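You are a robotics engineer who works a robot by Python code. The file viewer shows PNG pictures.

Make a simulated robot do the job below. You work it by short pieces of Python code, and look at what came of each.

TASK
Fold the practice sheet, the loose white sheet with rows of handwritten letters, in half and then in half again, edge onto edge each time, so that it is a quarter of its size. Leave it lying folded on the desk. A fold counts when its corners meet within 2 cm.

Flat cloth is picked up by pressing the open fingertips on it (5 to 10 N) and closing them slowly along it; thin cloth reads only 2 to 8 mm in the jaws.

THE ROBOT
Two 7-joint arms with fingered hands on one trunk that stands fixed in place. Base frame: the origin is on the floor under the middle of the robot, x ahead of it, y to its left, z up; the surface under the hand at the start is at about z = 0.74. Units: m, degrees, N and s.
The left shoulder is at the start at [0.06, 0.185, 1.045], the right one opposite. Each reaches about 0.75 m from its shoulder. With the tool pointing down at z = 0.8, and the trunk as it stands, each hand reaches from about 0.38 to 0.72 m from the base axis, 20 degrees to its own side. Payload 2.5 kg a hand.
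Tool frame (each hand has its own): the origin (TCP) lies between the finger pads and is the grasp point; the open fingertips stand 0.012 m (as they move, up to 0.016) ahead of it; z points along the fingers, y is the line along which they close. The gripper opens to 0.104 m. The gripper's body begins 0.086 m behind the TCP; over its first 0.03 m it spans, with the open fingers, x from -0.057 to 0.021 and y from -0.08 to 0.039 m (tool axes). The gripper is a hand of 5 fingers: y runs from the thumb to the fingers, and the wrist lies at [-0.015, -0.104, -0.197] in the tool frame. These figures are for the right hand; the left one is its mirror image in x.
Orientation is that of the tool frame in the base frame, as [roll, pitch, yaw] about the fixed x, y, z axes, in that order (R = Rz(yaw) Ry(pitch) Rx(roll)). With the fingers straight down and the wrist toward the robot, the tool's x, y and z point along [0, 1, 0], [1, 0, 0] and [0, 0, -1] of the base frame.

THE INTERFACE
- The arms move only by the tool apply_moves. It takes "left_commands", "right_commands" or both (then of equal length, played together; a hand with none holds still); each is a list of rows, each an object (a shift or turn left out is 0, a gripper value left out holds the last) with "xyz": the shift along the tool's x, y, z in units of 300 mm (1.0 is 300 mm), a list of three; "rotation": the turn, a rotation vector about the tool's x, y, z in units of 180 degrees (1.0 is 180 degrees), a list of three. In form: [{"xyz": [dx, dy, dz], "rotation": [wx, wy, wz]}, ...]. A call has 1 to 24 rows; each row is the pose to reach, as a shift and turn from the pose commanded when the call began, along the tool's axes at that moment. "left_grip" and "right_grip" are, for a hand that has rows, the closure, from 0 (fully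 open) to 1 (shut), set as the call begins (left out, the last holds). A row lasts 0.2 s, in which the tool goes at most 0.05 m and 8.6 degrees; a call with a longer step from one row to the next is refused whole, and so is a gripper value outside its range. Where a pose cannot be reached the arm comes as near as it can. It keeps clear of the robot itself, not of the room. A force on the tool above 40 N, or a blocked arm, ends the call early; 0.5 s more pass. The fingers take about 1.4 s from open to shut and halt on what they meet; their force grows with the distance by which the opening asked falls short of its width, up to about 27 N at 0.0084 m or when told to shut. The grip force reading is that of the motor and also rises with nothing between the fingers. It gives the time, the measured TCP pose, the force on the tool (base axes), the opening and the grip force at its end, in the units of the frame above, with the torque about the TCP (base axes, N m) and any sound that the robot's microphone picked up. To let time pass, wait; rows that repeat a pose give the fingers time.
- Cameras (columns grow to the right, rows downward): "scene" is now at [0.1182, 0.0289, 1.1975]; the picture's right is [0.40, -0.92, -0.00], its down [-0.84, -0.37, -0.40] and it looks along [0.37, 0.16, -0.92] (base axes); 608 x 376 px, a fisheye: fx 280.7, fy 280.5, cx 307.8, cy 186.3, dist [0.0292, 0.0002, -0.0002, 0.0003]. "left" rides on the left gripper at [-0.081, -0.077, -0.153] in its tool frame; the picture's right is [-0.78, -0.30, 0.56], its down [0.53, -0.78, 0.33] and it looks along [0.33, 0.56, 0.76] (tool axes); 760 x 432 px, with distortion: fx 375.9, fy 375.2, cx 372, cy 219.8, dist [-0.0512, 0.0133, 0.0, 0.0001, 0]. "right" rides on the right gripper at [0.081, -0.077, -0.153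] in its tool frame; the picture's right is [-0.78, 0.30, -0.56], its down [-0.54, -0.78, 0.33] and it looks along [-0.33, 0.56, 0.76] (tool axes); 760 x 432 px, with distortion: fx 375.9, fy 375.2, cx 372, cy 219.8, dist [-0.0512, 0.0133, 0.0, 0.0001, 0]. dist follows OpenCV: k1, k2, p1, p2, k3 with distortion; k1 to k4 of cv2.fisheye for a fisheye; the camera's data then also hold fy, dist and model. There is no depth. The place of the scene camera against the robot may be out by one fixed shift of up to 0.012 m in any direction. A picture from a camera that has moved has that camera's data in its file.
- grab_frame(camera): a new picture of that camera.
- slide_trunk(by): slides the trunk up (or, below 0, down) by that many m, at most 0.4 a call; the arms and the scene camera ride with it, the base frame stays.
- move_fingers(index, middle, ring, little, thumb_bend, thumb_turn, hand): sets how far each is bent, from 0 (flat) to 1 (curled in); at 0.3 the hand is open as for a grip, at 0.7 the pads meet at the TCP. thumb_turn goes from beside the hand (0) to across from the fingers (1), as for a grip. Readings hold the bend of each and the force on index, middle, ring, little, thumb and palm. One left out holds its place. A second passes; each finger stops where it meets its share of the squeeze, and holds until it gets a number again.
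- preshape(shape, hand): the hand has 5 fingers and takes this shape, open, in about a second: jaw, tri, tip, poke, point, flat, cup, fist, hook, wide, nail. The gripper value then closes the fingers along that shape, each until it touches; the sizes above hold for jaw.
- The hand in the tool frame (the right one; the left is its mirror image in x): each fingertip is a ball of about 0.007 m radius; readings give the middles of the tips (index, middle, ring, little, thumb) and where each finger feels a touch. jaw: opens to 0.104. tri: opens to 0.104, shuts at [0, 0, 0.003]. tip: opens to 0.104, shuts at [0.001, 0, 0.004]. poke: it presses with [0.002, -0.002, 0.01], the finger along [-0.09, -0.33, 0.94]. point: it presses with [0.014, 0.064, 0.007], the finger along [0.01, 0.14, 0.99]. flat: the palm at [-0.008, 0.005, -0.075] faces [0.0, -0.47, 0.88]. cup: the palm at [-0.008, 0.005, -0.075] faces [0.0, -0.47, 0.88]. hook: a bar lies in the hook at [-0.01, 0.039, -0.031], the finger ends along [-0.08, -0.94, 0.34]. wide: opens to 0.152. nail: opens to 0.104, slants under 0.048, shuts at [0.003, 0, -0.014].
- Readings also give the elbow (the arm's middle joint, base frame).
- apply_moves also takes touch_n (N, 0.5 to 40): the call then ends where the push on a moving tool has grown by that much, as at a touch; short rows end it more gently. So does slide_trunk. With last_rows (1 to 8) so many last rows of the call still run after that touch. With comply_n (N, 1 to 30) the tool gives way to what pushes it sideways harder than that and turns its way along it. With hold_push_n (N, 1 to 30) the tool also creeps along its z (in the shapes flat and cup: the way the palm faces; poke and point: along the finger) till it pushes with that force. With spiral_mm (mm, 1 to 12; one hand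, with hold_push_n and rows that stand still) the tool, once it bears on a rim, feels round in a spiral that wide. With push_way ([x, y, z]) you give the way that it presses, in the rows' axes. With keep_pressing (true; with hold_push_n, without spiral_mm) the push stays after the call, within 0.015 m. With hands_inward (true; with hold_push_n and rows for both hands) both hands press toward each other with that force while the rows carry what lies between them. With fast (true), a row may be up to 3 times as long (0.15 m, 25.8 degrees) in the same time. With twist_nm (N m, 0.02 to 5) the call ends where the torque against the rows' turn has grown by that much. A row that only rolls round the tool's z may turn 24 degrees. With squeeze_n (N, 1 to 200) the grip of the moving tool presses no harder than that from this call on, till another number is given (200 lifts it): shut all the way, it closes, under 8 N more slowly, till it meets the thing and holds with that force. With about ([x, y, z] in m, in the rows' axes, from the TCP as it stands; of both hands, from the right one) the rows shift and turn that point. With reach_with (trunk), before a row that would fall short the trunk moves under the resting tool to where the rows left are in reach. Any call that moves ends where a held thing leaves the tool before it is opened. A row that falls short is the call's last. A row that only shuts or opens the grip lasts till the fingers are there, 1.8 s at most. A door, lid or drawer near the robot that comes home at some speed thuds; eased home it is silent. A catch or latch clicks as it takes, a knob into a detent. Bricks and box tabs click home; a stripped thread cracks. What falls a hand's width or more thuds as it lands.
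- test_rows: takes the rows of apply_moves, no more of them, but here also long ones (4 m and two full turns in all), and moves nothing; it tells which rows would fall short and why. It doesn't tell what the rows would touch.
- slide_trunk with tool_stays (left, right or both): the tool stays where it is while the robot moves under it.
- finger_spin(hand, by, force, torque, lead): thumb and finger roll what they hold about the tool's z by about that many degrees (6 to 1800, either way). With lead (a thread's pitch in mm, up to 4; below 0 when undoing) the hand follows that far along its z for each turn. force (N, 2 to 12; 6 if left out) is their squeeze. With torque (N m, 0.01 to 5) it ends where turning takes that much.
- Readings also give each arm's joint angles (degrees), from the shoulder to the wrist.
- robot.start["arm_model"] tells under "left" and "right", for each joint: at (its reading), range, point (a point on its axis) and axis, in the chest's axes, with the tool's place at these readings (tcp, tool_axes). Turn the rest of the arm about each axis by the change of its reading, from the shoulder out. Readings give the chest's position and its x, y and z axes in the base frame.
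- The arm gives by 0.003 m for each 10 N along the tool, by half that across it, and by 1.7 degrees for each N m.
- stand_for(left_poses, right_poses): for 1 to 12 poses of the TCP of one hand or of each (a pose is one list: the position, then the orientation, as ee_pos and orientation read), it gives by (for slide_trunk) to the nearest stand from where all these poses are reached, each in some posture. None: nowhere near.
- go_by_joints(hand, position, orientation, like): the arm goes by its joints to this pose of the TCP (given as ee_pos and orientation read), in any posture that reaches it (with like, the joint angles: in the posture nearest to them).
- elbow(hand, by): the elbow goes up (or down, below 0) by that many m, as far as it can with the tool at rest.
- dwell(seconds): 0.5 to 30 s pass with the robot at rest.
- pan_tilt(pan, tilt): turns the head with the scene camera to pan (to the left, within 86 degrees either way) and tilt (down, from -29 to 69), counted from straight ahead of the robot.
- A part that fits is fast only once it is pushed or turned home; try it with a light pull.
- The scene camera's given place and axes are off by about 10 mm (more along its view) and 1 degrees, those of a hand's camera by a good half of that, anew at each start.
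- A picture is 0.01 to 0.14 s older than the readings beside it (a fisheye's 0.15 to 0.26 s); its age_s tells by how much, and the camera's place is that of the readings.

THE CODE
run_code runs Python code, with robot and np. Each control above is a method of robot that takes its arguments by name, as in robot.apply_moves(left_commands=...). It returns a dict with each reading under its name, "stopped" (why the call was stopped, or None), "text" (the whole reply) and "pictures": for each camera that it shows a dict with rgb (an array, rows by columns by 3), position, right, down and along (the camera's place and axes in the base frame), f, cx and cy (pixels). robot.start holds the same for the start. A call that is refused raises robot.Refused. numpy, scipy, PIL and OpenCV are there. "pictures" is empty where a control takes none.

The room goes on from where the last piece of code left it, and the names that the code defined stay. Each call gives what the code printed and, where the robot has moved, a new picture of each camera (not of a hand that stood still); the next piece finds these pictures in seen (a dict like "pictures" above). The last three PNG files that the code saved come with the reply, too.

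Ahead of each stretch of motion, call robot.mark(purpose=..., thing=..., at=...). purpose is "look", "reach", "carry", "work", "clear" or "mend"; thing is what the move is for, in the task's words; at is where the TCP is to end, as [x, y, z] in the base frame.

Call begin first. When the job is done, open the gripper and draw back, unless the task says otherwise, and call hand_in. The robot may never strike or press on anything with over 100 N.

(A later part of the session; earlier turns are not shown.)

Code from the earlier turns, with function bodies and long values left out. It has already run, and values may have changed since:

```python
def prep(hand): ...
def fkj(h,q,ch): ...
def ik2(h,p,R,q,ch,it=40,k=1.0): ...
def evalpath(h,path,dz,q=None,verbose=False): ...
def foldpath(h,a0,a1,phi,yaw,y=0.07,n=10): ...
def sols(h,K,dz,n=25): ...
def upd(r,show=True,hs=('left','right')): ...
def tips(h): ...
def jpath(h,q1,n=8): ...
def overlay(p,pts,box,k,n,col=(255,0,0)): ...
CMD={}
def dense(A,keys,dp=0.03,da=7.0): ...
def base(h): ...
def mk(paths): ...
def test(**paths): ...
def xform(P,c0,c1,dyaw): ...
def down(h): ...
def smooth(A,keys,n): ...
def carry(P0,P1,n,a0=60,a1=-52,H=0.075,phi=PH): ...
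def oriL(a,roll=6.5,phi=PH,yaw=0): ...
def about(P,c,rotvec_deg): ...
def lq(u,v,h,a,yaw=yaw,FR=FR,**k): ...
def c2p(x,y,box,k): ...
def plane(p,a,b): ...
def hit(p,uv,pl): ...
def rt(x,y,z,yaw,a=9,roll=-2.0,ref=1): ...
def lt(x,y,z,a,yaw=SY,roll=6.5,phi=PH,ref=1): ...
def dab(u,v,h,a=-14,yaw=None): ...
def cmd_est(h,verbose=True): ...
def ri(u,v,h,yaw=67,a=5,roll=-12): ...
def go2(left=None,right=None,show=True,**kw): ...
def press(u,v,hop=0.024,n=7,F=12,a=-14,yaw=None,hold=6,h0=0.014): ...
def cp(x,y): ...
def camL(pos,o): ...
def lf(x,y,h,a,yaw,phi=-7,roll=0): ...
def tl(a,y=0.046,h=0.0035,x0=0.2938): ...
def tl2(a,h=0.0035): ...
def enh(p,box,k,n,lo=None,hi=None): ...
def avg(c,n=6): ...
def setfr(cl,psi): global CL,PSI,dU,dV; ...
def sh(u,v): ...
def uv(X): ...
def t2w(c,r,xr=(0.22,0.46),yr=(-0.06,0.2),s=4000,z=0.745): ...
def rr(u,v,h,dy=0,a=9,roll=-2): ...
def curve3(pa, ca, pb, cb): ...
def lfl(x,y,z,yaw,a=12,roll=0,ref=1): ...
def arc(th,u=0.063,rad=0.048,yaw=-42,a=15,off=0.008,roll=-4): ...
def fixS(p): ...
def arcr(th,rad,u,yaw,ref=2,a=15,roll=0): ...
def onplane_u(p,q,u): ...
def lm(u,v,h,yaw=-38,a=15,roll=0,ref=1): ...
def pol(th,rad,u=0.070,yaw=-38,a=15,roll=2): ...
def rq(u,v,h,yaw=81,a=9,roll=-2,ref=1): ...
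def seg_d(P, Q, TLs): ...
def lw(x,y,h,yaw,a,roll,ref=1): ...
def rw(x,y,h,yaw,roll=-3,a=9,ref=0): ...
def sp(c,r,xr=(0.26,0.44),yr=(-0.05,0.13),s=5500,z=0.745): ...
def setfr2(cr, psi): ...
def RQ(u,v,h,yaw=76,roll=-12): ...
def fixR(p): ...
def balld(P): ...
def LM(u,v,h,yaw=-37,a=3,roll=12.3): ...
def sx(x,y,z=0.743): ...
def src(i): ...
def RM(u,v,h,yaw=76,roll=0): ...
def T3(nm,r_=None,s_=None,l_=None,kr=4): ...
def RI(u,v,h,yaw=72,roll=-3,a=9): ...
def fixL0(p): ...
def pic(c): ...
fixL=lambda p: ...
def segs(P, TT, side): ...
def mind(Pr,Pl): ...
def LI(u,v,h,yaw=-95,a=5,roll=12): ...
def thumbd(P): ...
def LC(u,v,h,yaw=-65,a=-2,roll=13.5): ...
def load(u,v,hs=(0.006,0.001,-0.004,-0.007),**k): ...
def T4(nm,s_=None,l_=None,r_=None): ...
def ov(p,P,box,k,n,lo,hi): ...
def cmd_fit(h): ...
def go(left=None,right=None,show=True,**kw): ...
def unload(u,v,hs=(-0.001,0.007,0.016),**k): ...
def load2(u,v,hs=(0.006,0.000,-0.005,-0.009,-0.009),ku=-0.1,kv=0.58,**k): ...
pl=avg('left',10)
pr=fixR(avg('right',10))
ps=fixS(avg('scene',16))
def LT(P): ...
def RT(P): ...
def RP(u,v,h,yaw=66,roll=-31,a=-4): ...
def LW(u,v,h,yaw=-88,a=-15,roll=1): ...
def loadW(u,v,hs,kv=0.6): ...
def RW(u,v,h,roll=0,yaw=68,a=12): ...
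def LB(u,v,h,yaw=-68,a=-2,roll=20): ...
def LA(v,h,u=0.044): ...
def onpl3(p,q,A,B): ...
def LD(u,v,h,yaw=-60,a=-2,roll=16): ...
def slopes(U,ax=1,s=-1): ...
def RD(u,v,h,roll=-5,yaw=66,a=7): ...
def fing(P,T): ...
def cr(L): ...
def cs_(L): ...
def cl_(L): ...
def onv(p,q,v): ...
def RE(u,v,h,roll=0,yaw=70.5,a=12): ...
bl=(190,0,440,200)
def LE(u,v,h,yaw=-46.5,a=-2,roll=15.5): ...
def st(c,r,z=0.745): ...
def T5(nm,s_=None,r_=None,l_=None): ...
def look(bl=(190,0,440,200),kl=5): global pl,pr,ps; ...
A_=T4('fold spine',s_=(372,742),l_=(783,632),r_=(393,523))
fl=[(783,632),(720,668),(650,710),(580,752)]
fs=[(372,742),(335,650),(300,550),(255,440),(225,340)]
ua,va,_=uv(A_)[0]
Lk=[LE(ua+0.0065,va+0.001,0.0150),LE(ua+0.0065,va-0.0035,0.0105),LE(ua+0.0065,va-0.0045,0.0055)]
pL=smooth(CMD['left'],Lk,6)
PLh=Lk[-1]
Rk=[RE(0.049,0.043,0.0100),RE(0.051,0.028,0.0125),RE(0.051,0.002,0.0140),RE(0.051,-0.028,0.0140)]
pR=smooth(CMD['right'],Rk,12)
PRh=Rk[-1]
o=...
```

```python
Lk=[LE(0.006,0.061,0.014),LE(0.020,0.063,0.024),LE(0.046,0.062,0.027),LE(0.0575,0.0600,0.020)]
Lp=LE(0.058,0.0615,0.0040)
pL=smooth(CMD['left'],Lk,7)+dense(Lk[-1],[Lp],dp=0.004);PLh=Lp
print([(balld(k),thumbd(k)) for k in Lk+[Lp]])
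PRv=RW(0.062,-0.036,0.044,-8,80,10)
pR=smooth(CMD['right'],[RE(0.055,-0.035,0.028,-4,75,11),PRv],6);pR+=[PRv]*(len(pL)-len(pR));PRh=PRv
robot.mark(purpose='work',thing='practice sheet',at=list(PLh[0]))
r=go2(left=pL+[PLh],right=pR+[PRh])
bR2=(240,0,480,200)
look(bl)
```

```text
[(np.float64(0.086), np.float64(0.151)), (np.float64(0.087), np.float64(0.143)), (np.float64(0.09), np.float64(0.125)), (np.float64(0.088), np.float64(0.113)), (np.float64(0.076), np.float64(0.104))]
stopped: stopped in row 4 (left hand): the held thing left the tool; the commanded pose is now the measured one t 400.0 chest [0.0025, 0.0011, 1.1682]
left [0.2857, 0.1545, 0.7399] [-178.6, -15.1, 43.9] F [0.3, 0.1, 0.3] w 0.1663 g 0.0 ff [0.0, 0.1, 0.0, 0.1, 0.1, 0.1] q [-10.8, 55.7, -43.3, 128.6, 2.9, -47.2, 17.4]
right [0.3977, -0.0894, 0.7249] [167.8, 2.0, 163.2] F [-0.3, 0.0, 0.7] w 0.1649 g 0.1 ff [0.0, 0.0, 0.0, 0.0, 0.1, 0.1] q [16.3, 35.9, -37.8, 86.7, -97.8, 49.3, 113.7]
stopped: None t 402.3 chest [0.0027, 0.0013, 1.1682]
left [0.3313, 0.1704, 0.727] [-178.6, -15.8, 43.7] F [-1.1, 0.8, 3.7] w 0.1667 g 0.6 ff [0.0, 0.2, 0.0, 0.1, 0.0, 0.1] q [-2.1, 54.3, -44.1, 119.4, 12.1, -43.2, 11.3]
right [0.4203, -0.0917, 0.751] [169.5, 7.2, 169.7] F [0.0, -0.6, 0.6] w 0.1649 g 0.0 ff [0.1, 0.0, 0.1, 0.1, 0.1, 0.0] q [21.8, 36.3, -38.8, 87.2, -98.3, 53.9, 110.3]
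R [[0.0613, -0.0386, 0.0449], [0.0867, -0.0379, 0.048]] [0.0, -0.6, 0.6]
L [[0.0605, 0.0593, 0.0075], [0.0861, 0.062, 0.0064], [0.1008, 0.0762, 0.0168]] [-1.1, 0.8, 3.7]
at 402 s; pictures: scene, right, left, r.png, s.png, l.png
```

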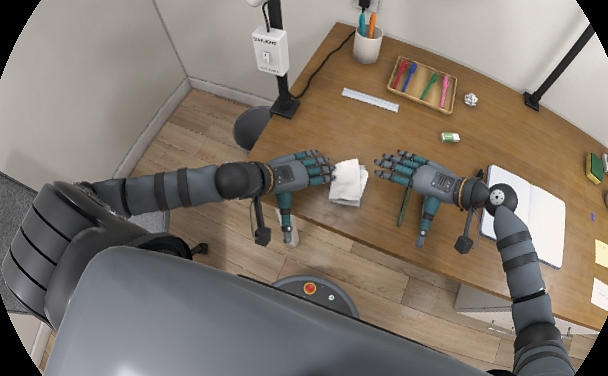

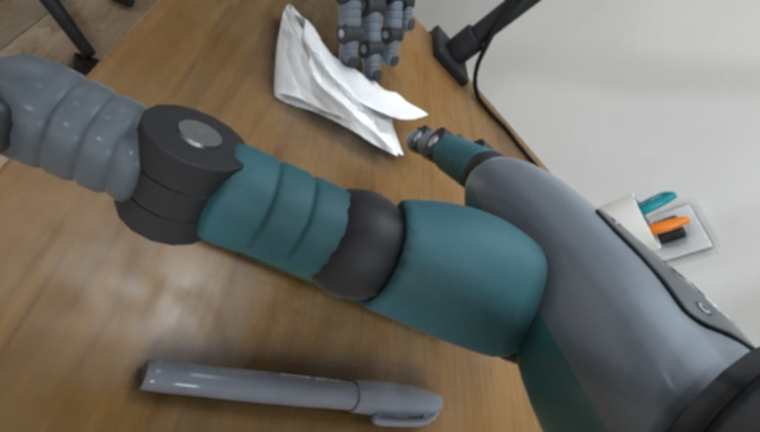

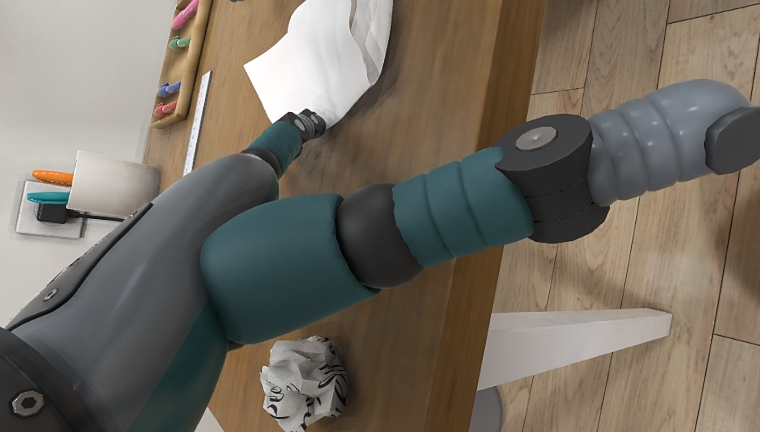

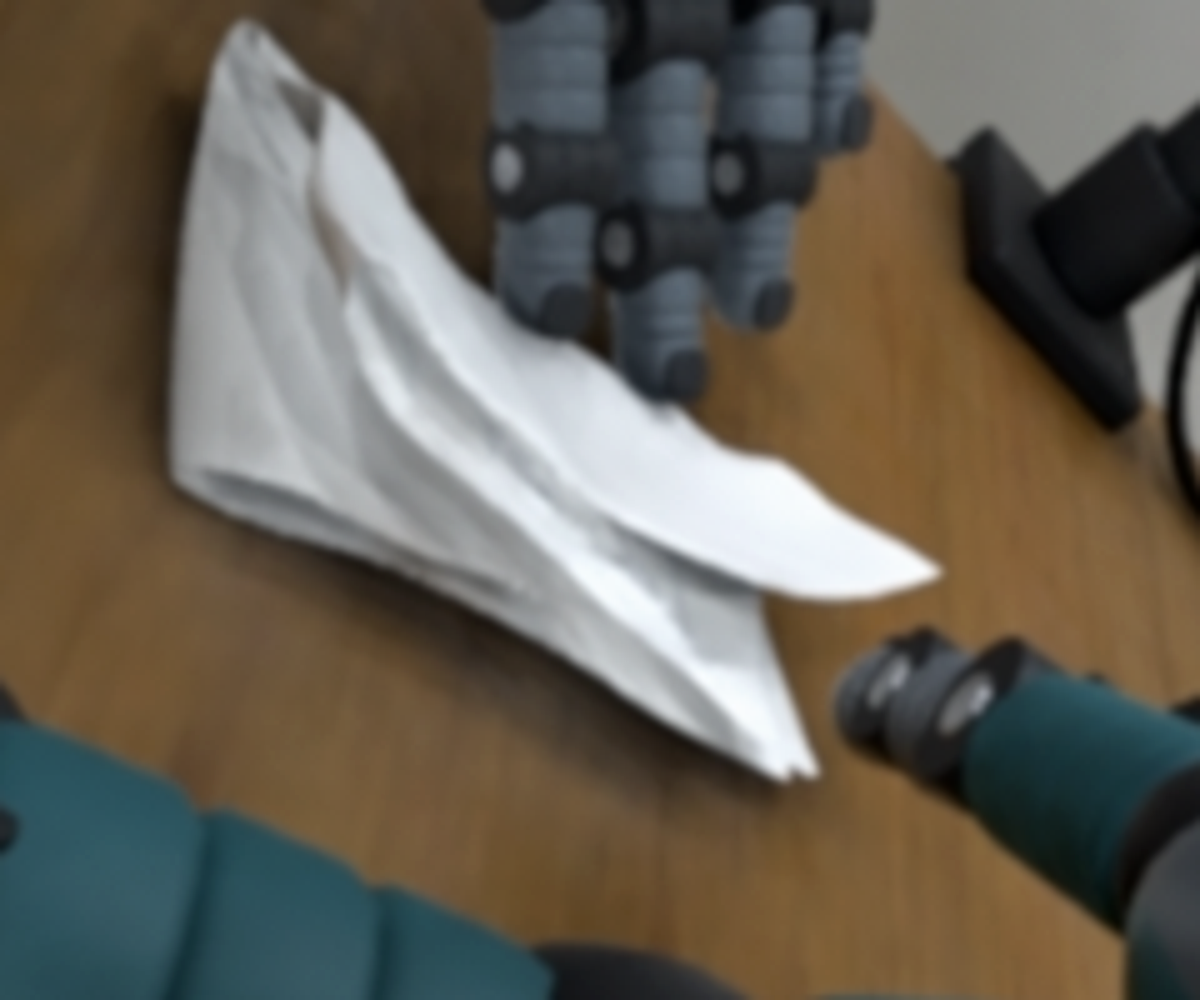

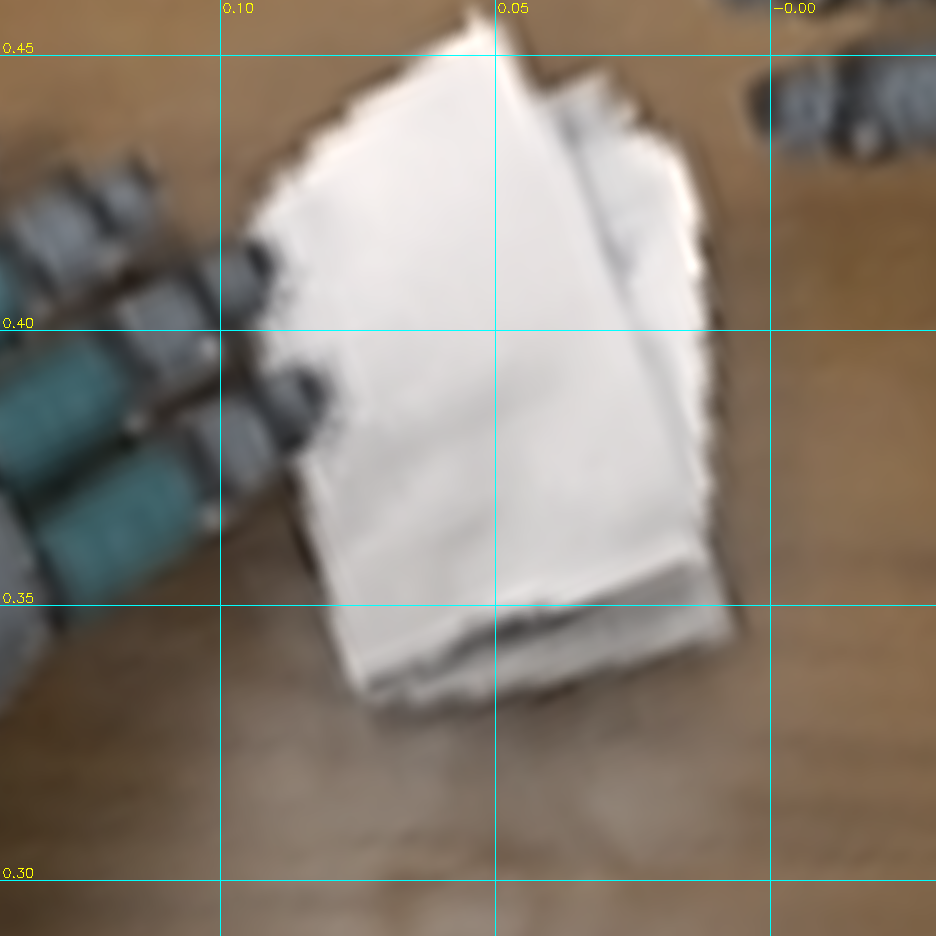

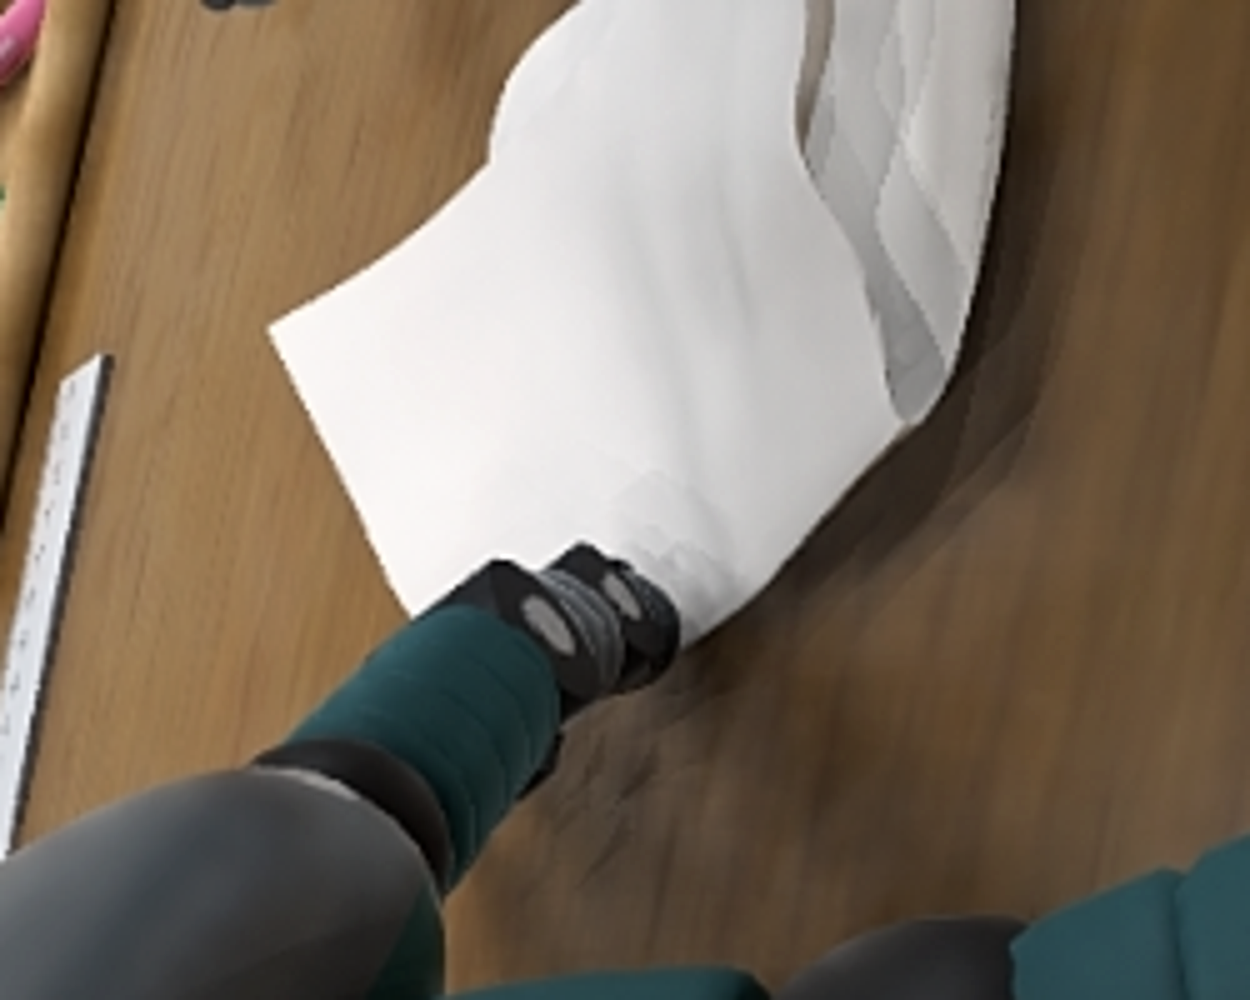

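```python
PLv=LE(0.026,0.086,0.046)
Lk=[LE(0.058,0.063,0.012),LE(0.054,0.072,0.027),LE(0.040,0.082,0.041),PLv]
pL=dense(CMD['left'],Lk[:1],dp=0.004)+smooth(Lk[0],Lk[1:],6);PLh=PLv
robot.mark(purpose='clear',thing='practice sheet',at=list(PLh[0]))
r=go2(left=pL+[PLh],right=[PRh]*(len(pL)+1))
bl=(170,0,420,200)
look(bl)
```

```text
stopped: stopped in row 6 (left hand): the held thing left the tool; the commanded pose is now the measured one t 403.8 chest [0.0033, 0.0004, 1.1675]
left [0.3283, 0.1757, 0.7412] [-177.9, -15.6, 43.7] F [0.6, -0.1, 0.0] w 0.1661 g 0.0 ff [0.0, 0.1, 0.0, 0.0, 0.1, 0.1] q [-2.4, 57.0, -43.1, 122.8, 13.7, -45.2, 12.0]
right [0.4208, -0.0918, 0.7508] [169.5, 7.2, 169.7] F [-0.1, -0.5, -1.0] w 0.1649 g 0.1 ff [0.0, 0.0, 0.0, 0.0, 0.0, 0.1] q [21.8, 36.4, -38.8, 87.3, -98.3, 53.9, 110.4]
stopped: None t 405.7 chest [0.0029, 0.0006, 1.1675]
left [0.2912, 0.1822, 0.7697] [-177.8, -15.8, 43.6] F [-0.1, -0.5, -0.7] w 0.1661 g 0.0 ff [0.1, 0.0, 0.0, 0.0, 0.1, 0.0] q [-11.2, 64.9, -39.1, 133.6, 8.8, -46.6, 19.2]
right [0.4207, -0.0891, 0.7508] [169.9, 7.5, 170.3] F [0.3, 0.2, -1.0] w 0.1649 g 0.1 ff [0.1, 0.1, 0.0, 0.0, 0.0, 0.0] q [22.3, 36.2, -39.2, 87.2, -98.8, 54.2, 110.4]
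R [[0.0618, -0.0358, 0.044], [0.0871, -0.0347, 0.0471]] [0.3, 0.2, -1.0]
L [[0.0261, 0.0855, 0.0472], [0.0518, 0.0871, 0.0466], [0.0673, 0.1006, 0.0582]] [-0.1, -0.5, -0.7]
at 406 s; pictures: scene, left, r.png, s.png, l.png
```

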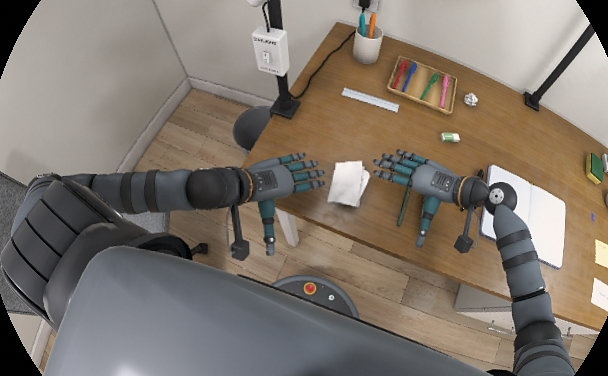

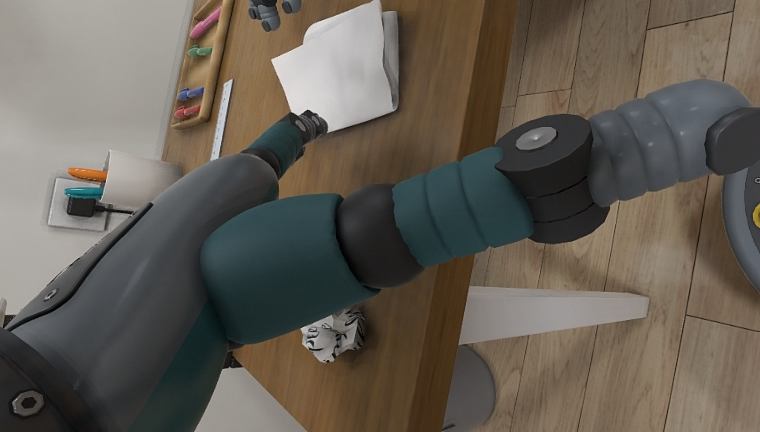

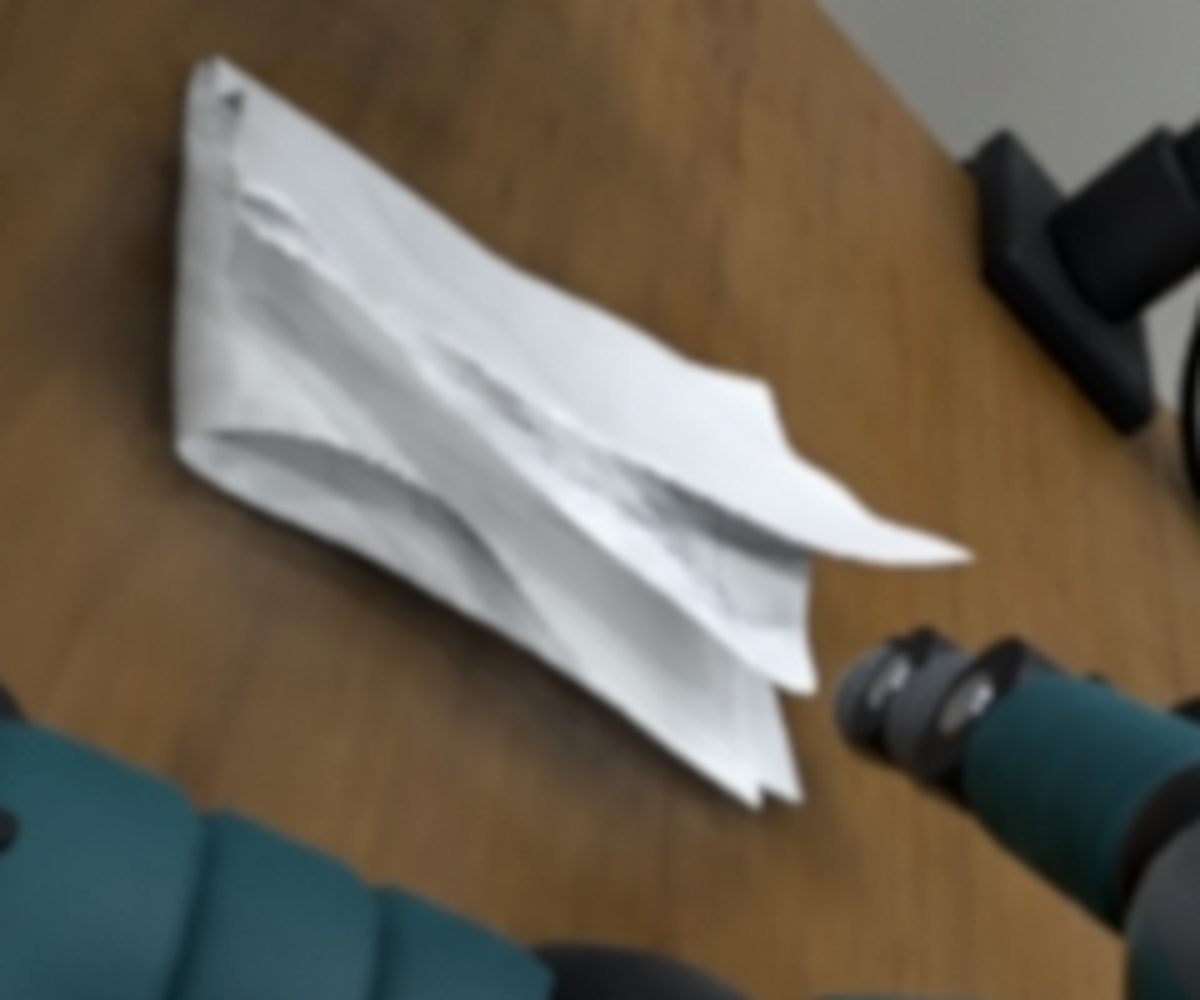

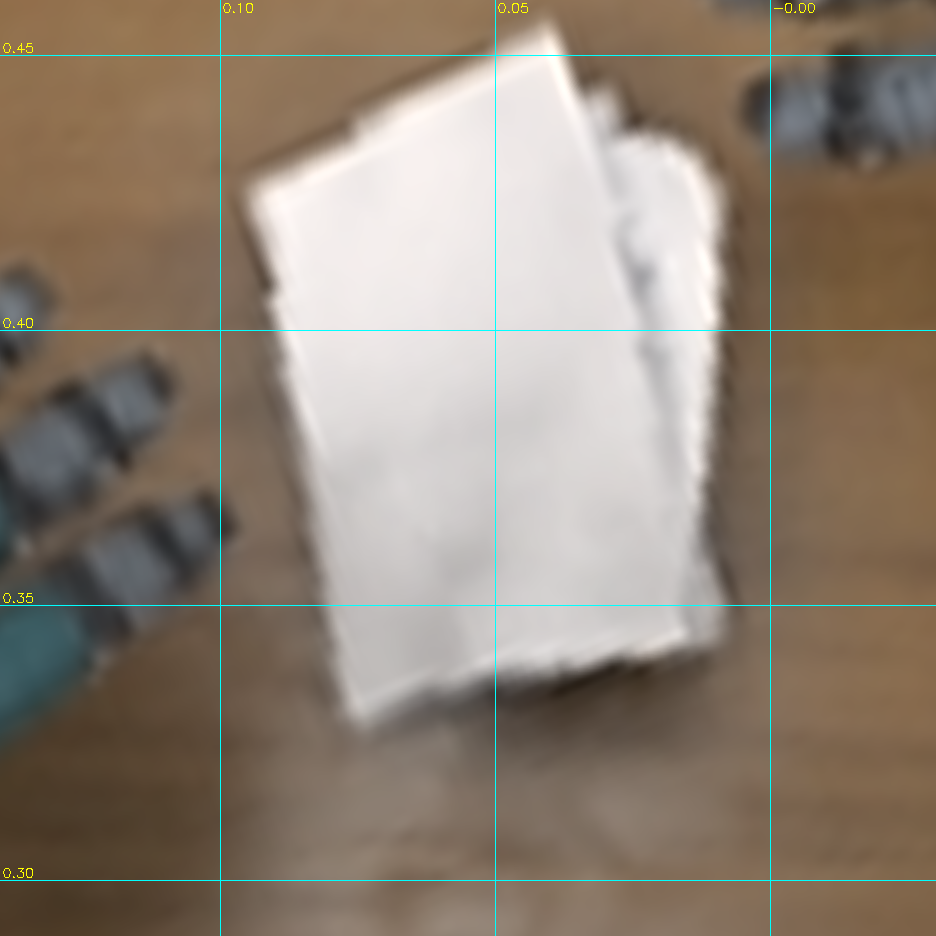

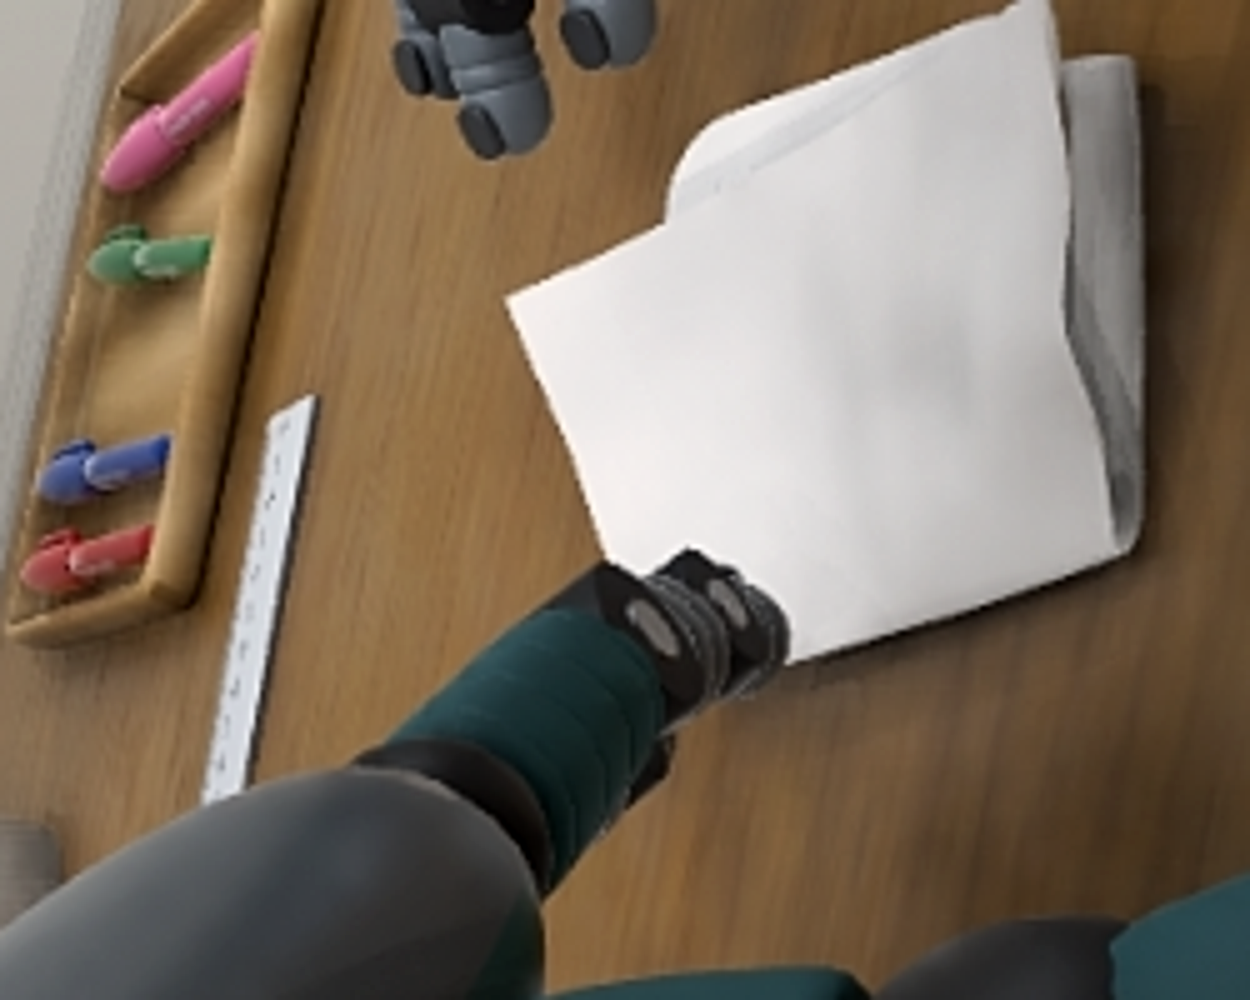

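```python
LLp=T4('LL',s_=(548,25),l_=(506,298),r_=(972,557))
CLp=T4('CL',s_=(685,635),l_=(1045,-10),r_=(240,195))
CRp=T4('CR',s_=(725,635),l_=(1135,60),r_=(182,450))
A_=T4('fold spine',s_=(357,725),l_=(1125,550),r_=(215,58))
B_=T4('fold far',s_=(248,190),r_=(768,383))
LRp=T4('LR',s_=(605,92),r_=(803,800))
URp=T4('UR',s_=(640,130),r_=(757,808))
ULp=T4('UL',s_=(680,145),r_=(812,692))
o=curve3(pr,cr([(260,195),(330,260),(440,345),(540,420),(620,457),(720,510),(810,548),(890,563),(972,557)]),ps,cs_([(688,635),(690,540),(672,440),(650,350),(625,250),(600,160),(575,90),(548,25)]));print(np.round(np.c_[uv(o[:,:3]),o[:,3]],4))
o=curve3(pr,cr([(250,225),(340,295),(440,400),(540,495),(640,578),(720,640),(780,685),(812,692)]),ps,cs_([(688,635),(698,540),(706,440),(716,340),(722,230),(710,175),(680,145),(640,130)]));print(np.round(np.c_[uv(o[:,:3]),o[:,3]],4))
o=curve3(pr,cr([(215,58),(320,130),(420,200),(520,270),(620,322),(700,365),(768,383)]),ps,cs_([(357,725),(335,620),(315,500),(290,390),(275,300),(248,190)]));print(np.round(np.c_[uv(o[:,:3]),o[:,3]],4))
o=curve3(pr,cr([(768,383),(795,452),(840,480),(870,513),(972,557)]),ps,cs_([(248,190),(300,168),(355,135),(450,72),(548,25)]));print(np.round(np.c_[uv(o[:,:3]),o[:,3]],4))
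```

```text
LL [ 0.087  -0.0022  0.0475] [array([ 0.7, -0.5]), array([0.7, 0.6]), array([-1.4, -1.6])]
CL [-0.0137  0.009   0.0301] [array([0.2, 0.5]), array([0.5, 1.3]), array([ 2.2, -0.4])]
CR [-0.0062 -0.0021  0.0056] [array([0.4, 0.1]), array([1.2, 1.2]), array([ 1.3, -1.1])]
fold spine [0.0013 0.0678 0.0074] [array([-0.2, -0.4]), array([-0.5, -0.8]), array([-1.6,  0.1])]
fold far [0.0922 0.0536 0.0211] [array([ 0.3, -0.5]), array([-1.6, -0.7])]
LR [ 0.0951 -0.0147  0.0067] [array([ 0.4, -0.6]), array([-2. , -0.9])]
UR [ 0.0867 -0.0182  0.0048] [array([ 0.2, -0.3]), array([-1.1, -0.5])]
UL [ 0.0701 -0.0196  0.0282] [array([ 0.3, -0.5]), array([-1.8, -0.8])]
[[-0.0128  0.009   0.0304  0.1289]
 [-0.0039  0.0056  0.0302  0.0839]
 [ 0.0106  0.0018  0.0305  0.0996]
 [ 0.0257 -0.0004  0.0301  0.113 ]
 [ 0.037  -0.0014  0.0319  0.0204]
 [ 0.053  -0.0027  0.0336  0.1092]
 [ 0.0676 -0.0034  0.0361  0.042 ]
 [ 0.0801 -0.0026  0.0399  0.0574]
 [ 0.0876 -0.0019  0.0467  5.055 ]]
[[-0.0117  0.0085  0.027   0.1588]
 [-0.0015  0.0036  0.0284  0.0697]
 [ 0.0124 -0.0028  0.0274  0.1133]
 [ 0.0265 -0.0093  0.0273  0.0335]
 [ 0.0405 -0.0157  0.0284  0.0246]
 [ 0.0523 -0.0205  0.0295  0.0183]
 [ 0.0658 -0.0205  0.0277  0.0153]
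 [ 0.0767 -0.0145  0.0244  3.3076]]
[[0.0018 0.0672 0.0083 0.0686]
 [0.0179 0.065  0.0091 0.0925]
 [0.0341 0.0621 0.0102 0.1033]
 [0.0519 0.0595 0.0109 0.0409]
 [0.0687 0.0569 0.0143 0.0783]
 [0.0834 0.055  0.0167 0.0361]
 [0.0922 0.0536 0.0211 4.3652]]
[[ 0.0896  0.049   0.0238  0.0182]
 [ 0.0915  0.0359  0.0241  0.0365]
 [ 0.0907  0.025   0.0305  0.0035]
 [ 0.0912  0.0167  0.0334  0.0568]
 [ 0.0876 -0.0019  0.0467  5.055 ]]
at 406 s; pictures: none, as the robot has not moved
```

```python
F3=curve3(pr,cr([(215,58),(320,130),(420,200),(520,270),(620,322),(700,365),(768,383)]),ps,cs_([(357,725),(335,620),(315,500),(290,390),(275,300),(248,190)]))[:,:3]
E3=curve3(pr,cr([(250,225),(340,295),(440,400),(540,495),(640,578),(720,640),(780,685),(812,692)]),ps,cs_([(688,635),(698,540),(706,440),(716,340),(722,230),(710,175),(680,145),(640,130)]))[:,:3]
setfr2(CRp[:2],11.2)
print(np.round(uv(F3),4));print(np.round(uv(E3),4));print(np.round(uv([LLp,ULp,URp,LRp,CLp]),4))
for q in [(330,435),(400,465),(470,530),(540,610),(590,680),(680,750)]:
    print(q,np.round(onv(pr,c2p(*q,bR2,5),-0.002),4))
for a,roll in [(12,0),(17,-1),(17,-2.5),(20,-3)]:
    P=RI(0.056,0.06,0.007,71.5,roll,a)
    pts=np.array([[-0.008,0.005,-0.075],[-0.008,-0.039,-0.0985],[0.03,-0.039,-0.0985],[-0.05,-0.02,-0.088],[-0.015,-0.104,-0.197]])
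    print(a,roll,RT(P).round(4).tolist(),'\n   ',np.round(uv(P[0]+pts@P[1].T),3).tolist())
print({h:[(np.round(j['range']).tolist()) for j in robot.start['arm_model'][h]['joints']] if 'joints' in robot.start['arm_model'][h] else robot.start['arm_model'][h].keys() for h in ['right']})
```

```text
[[-0.0023  0.0697  0.0083]
 [ 0.0139  0.0699  0.0091]
 [ 0.0304  0.0694  0.0102]
 [ 0.0484  0.0696  0.0109]
 [ 0.0654  0.0695  0.0143]
 [ 0.0802  0.0697  0.0167]
 [ 0.0891  0.0697  0.0211]]
[[-0.0069  0.0097  0.027 ]
 [ 0.0039  0.0064  0.0284]
 [ 0.0186  0.0021  0.0274]
 [ 0.0334 -0.0023  0.0273]
 [ 0.0482 -0.0065  0.0284]
 [ 0.0606 -0.0095  0.0295]
 [ 0.074  -0.0076  0.0277]
 [ 0.0839 -0.      0.0244]]
[[ 0.0923  0.0137  0.0475]
 [ 0.0781 -0.006   0.0282]
 [ 0.0943 -0.0022  0.0048]
 [ 0.1021  0.0025  0.0067]
 [-0.009   0.0099  0.0301]]
(330, 435) [ 0.0102 -0.002   0.0183]
(400, 465) [ 0.0187 -0.002   0.0201]
(470, 530) [ 0.0309 -0.002   0.0179]
(540, 610) [ 0.0459 -0.002   0.0136]
(590, 680) [ 0.0592 -0.002   0.0085]
(680, 750) [ 0.0781 -0.002   0.0065]
12 0 [[0.056, 0.06, 0.007], [0.0822, 0.0605, 0.0065], [0.095, 0.0411, 0.0098], [0.1023, 0.011, 0.0182], [-0.1, -0.0197, 0.0458]] 
    [[0.025, -0.033, 0.043], [0.001, -0.075, 0.057], [-0.032, -0.056, 0.057], [0.048, -0.078, 0.051], [-0.034, -0.151, 0.14]]
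17 -1 [[0.056, 0.06, 0.007], [0.0822, 0.0605, 0.008], [0.0949, 0.0409, 0.0108], [0.1017, 0.0103, 0.0175], [-0.1017, -0.0219, 0.0312]] 
    [[0.023, -0.036, 0.035], [-0.001, -0.078, 0.044], [-0.034, -0.059, 0.044], [0.046, -0.08, 0.041], [-0.041, -0.16, 0.12]]
17 -2.5 [[0.056, 0.06, 0.007], [0.0821, 0.0605, 0.0086], [0.0948, 0.0409, 0.0119], [0.1014, 0.0104, 0.0192], [-0.1023, -0.0216, 0.0287]] 
    [[0.023, -0.035, 0.035], [-0.002, -0.077, 0.045], [-0.035, -0.059, 0.043], [0.045, -0.08, 0.042], [-0.044, -0.158, 0.12]]
20 -3 [[0.056, 0.06, 0.007], [0.0821, 0.0605, 0.0095], [0.0946, 0.0408, 0.0124], [0.1012, 0.0101, 0.0187], [-0.1026, -0.0227, 0.02]] 
    [[0.022, -0.036, 0.03], [-0.003, -0.079, 0.037], [-0.036, -0.06, 0.035], [0.044, -0.081, 0.036], [-0.047, -0.163, 0.108]]
{'right': dict_keys(['at', 'range', 'point', 'axis', 'slides', 'tcp', 'tool_axes'])}
at 406 s; pictures: none, as the robot has not moved
```

```python
def RE(u,v,h,roll=1,yaw=71.5,a=16): return RI(u,v,h,yaw,roll,a)
def LE(u,v,h,yaw=-53,a=-2,roll=16): return LC(u,v,h,yaw,a,roll)
print(RT(RE(0.058,0.06,0.007)).round(4).tolist());print(LT(LE(0.057,0.078,0.0100)).round(4).tolist())
Lk=[LE(0.045,0.089,0.028),LE(0.055,0.085,0.014),LE(0.0565,0.0785,0.0105)]
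Rk=[RE(0.059,-0.030,0.030,-2,75,13),RE(0.058,-0.024,0.0195),RE(0.058,-0.016,0.0175)]
pL=smooth(CMD['left'],Lk,7);pR=smooth(CMD['right'],Rk,7)
pR+=dense(Rk[-1],[RE(0.058,-0.002,0.0172),RE(0.058,0.012,0.0165),RE(0.058,0.028,0.0140)],dp=0.005)
PLh=Lk[-1];PRh=pR[-1];pL+=[PLh]*(len(pR)-len(pL))
print(balld(PLh),thumbd(PLh),len(pR))
robot.mark(purpose='mend',thing='practice sheet',at=list(PRh[0]))
r=go2(left=pL+[PLh],right=pR+[PRh])
bR2=(290,0,550,220);bl=(190,0,440,200)
look(bl)
```

```text
[[0.058, 0.06, 0.007], [0.0842, 0.0605, 0.007], [0.097, 0.0409, 0.0092], [0.1041, 0.0103, 0.0156], [-0.0987, -0.022, 0.0372]]
[[0.057, 0.078, 0.01], [0.0832, 0.0784, 0.0109], [0.0971, 0.0955, 0.0215], [0.1033, 0.1226, 0.0391], [-0.1015, 0.1506, 0.0473]]
0.08 0.092 17
stopped: None t 409.4 chest [0.003, 0.0009, 1.1675]
left [0.3413, 0.1837, 0.7332] [-177.9, -15.9, 36.8] F [0.7, -0.3, 0.0] w 0.1662 g 0.0 ff [0.0, 0.0, 0.1, 0.0, 0.0, 0.1] q [2.8, 59.4, -46.6, 117.6, 22.9, -38.0, 1.8]
right [0.3794, -0.0357, 0.7099] [164.1, -1.3, 161.8] F [1.0, 0.4, -0.2] w 0.1649 g 0.1 ff [0.0, 0.0, 0.0, 0.0, 0.1, 0.0] q [13.9, 30.3, -40.5, 85.5, -99.4, 44.4, 115.7]
R [[0.0574, 0.0277, 0.0136], [0.083, 0.0286, 0.0147]] [1.0, 0.4, -0.2]
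L [[0.0574, 0.0793, 0.0109], [0.0831, 0.0817, 0.0102], [0.0982, 0.0957, 0.0219]] [0.7, -0.3, 0.0]
at 409 s; pictures: scene, right, left, r.png, s.png, l.png
```

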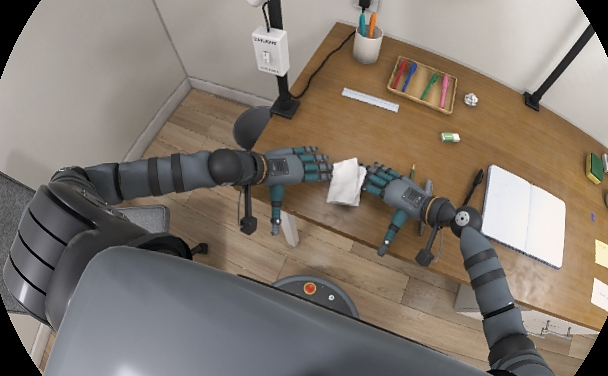

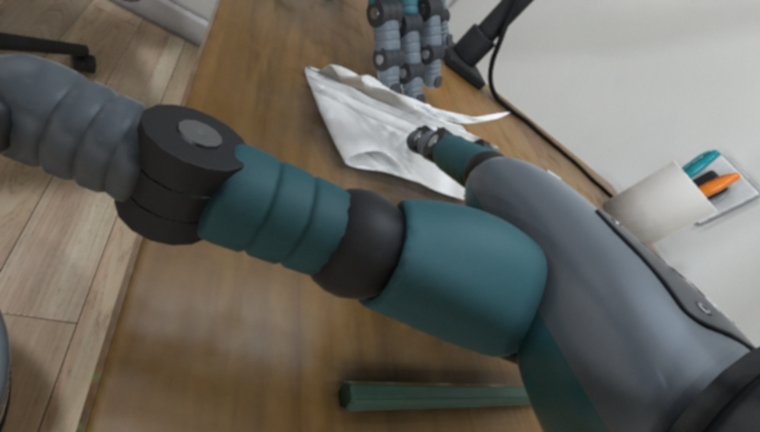

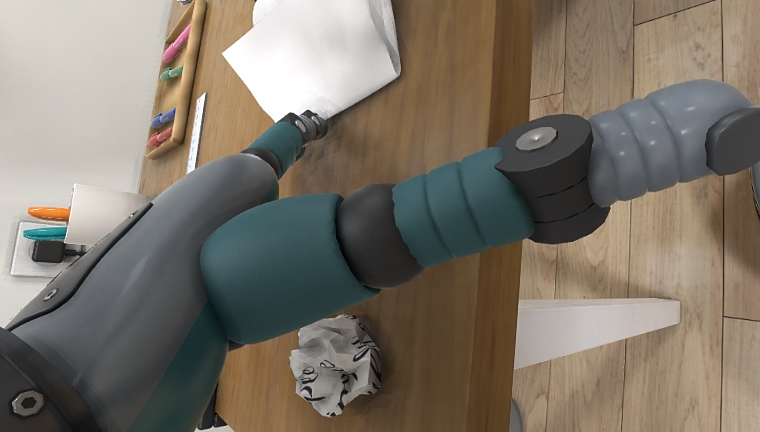

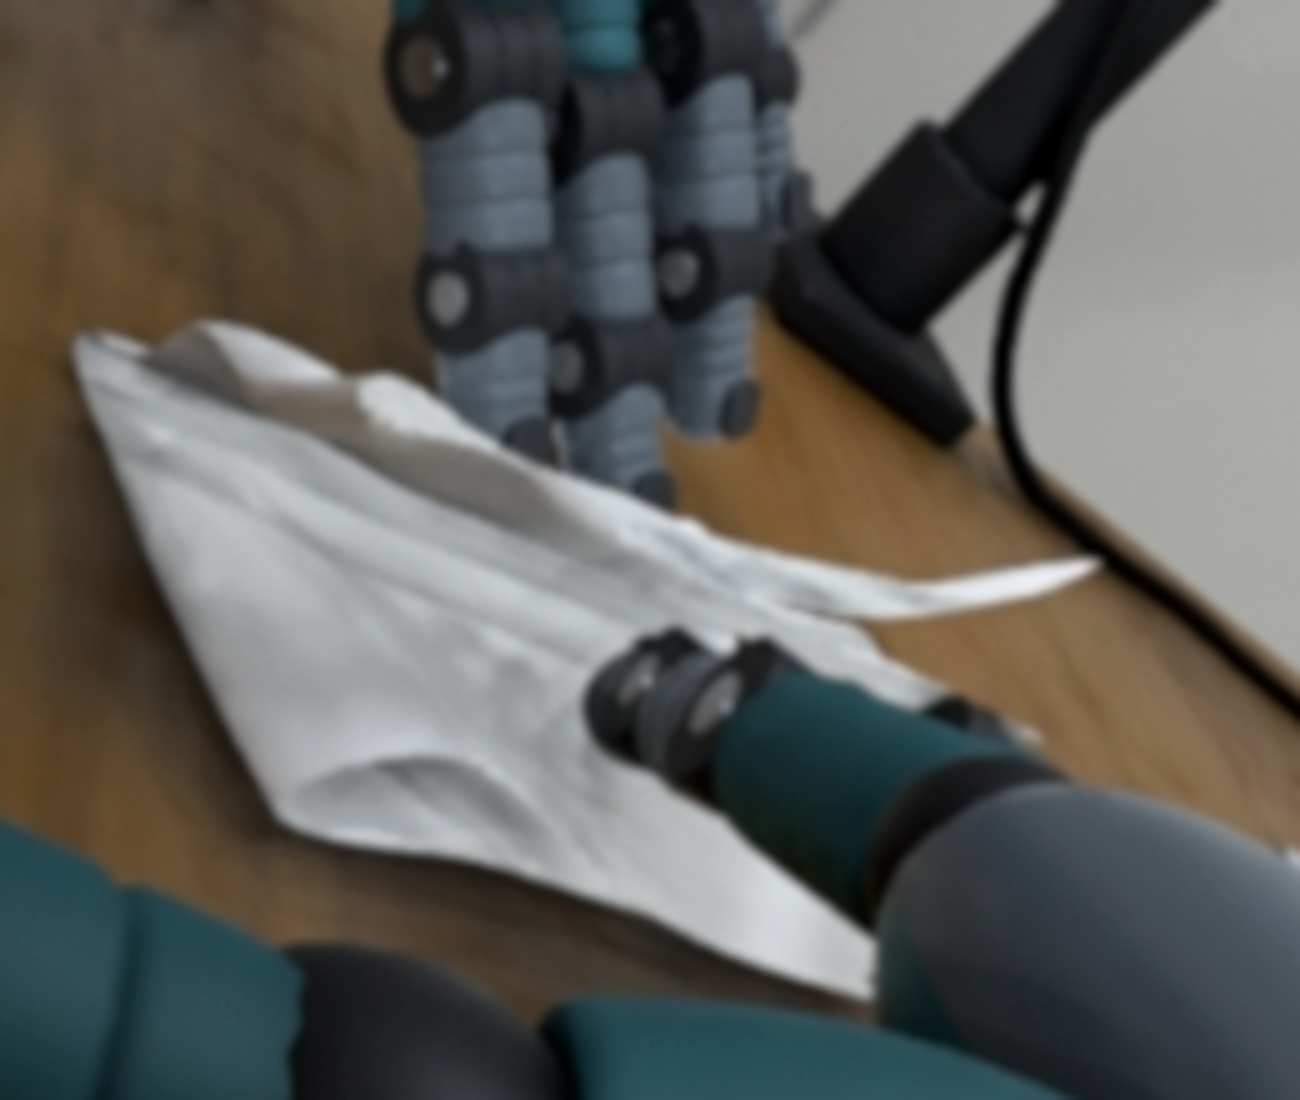

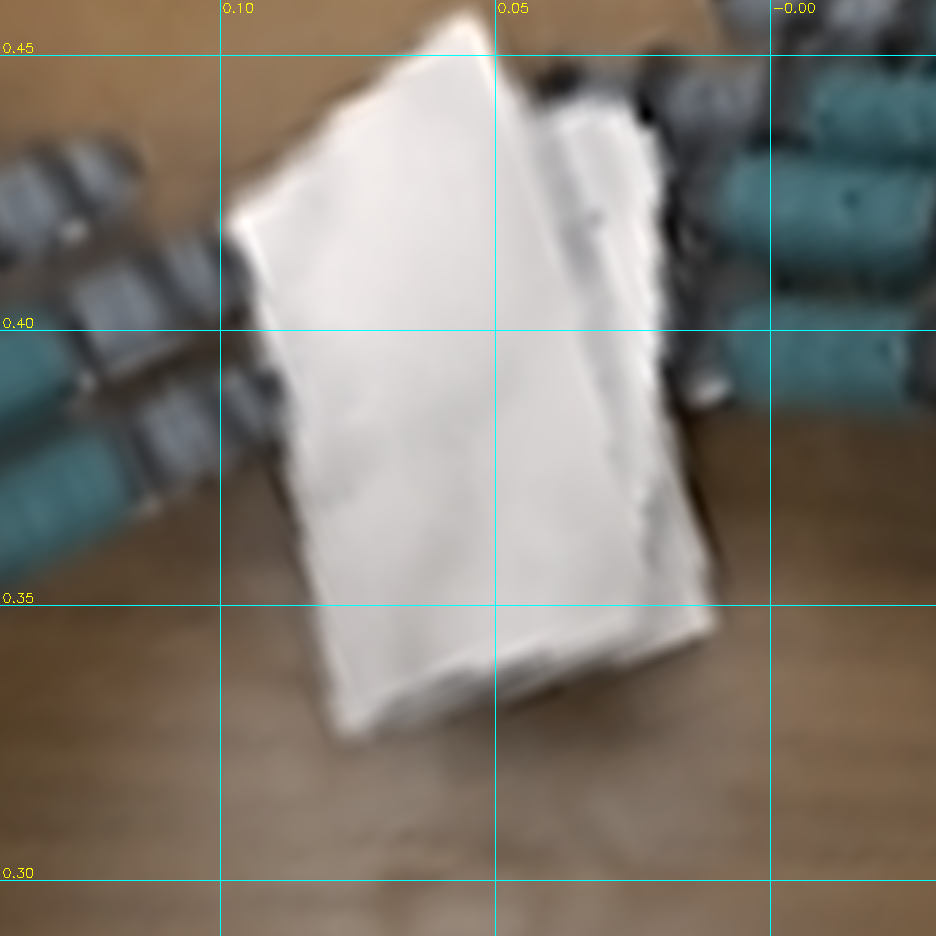

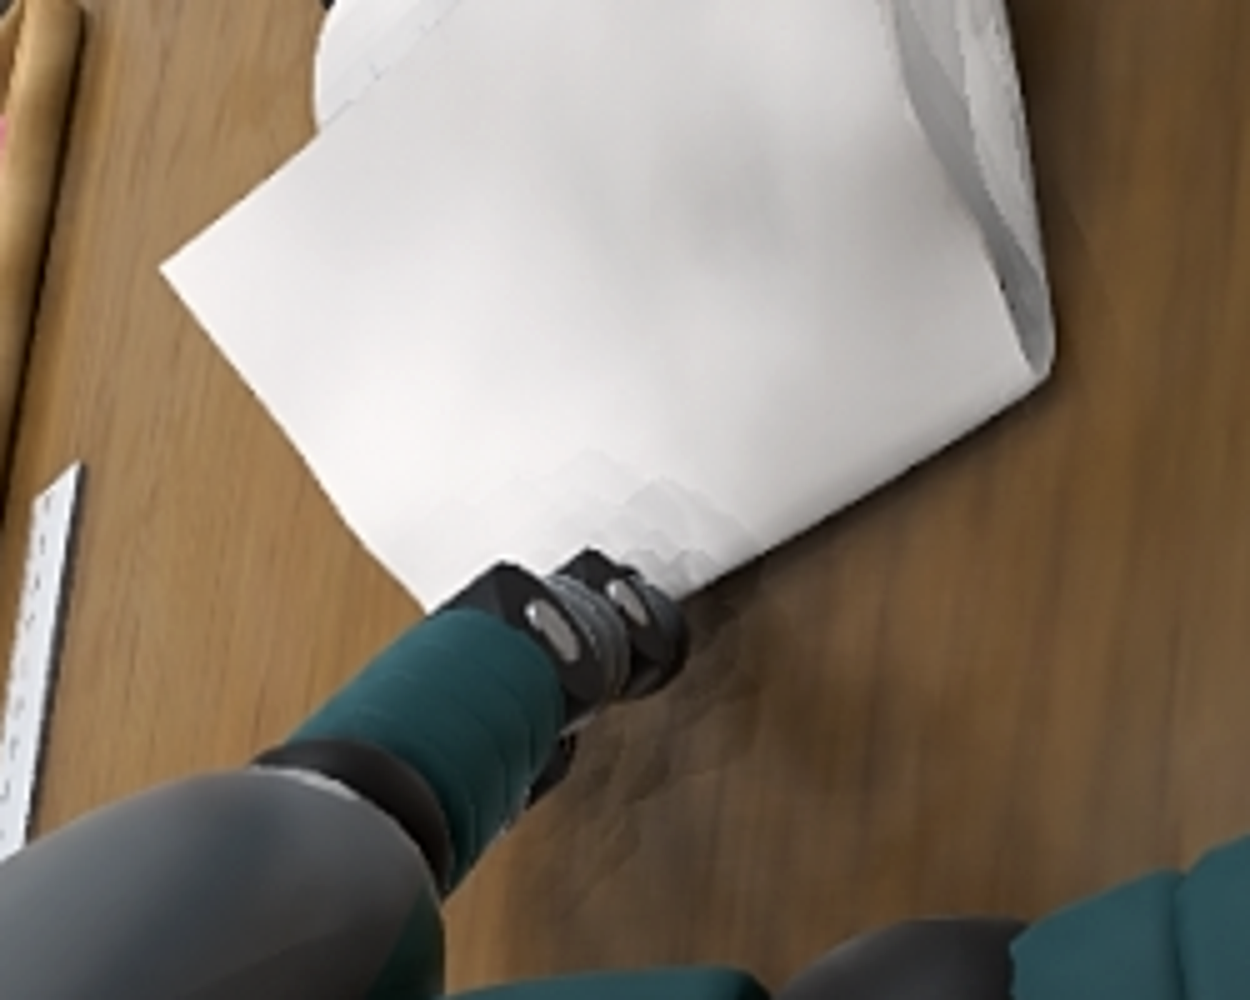

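```python
PRh=RE(0.058,0.054,0.0085)
pR=smooth(CMD['right'],[RE(0.058,0.037,0.0115),RE(0.058,0.046,0.0095),PRh],6)
robot.mark(purpose='mend',thing='practice sheet',at=list(PRh[0]))
r=go2(left=[PLh]*(len(pR)+1),right=pR+[PRh])
look(bl)
```

```text
stopped: None t 410.9 chest [0.0033, 0.0017, 1.1673]
left [0.3413, 0.1838, 0.7332] [-177.9, -15.9, 36.8] F [-0.1, 0.6, -1.0] w 0.1664 g 0.1 ff [0.1, 0.0, 0.1, 0.0, 0.1, 0.1] q [2.8, 59.4, -46.6, 117.6, 22.9, -38.0, 1.8]
right [0.3742, -0.011, 0.7038] [164.1, -1.3, 161.8] F [0.5, 0.0, 0.9] w 0.165 g 0.1 ff [0.0, 0.1, 0.0, 0.0, 0.0, 0.1] q [13.9, 27.3, -42.6, 85.1, -103.6, 42.4, 118.7]
R [[0.0571, 0.0529, 0.0075], [0.0827, 0.0538, 0.0086]] [0.5, 0.0, 0.9]
L [[0.0574, 0.0794, 0.0109], [0.0831, 0.0818, 0.0102], [0.0982, 0.0958, 0.0219]] [-0.1, 0.6, -1.0]
at 411 s; pictures: scene, right, r.png, s.png, l.png
```

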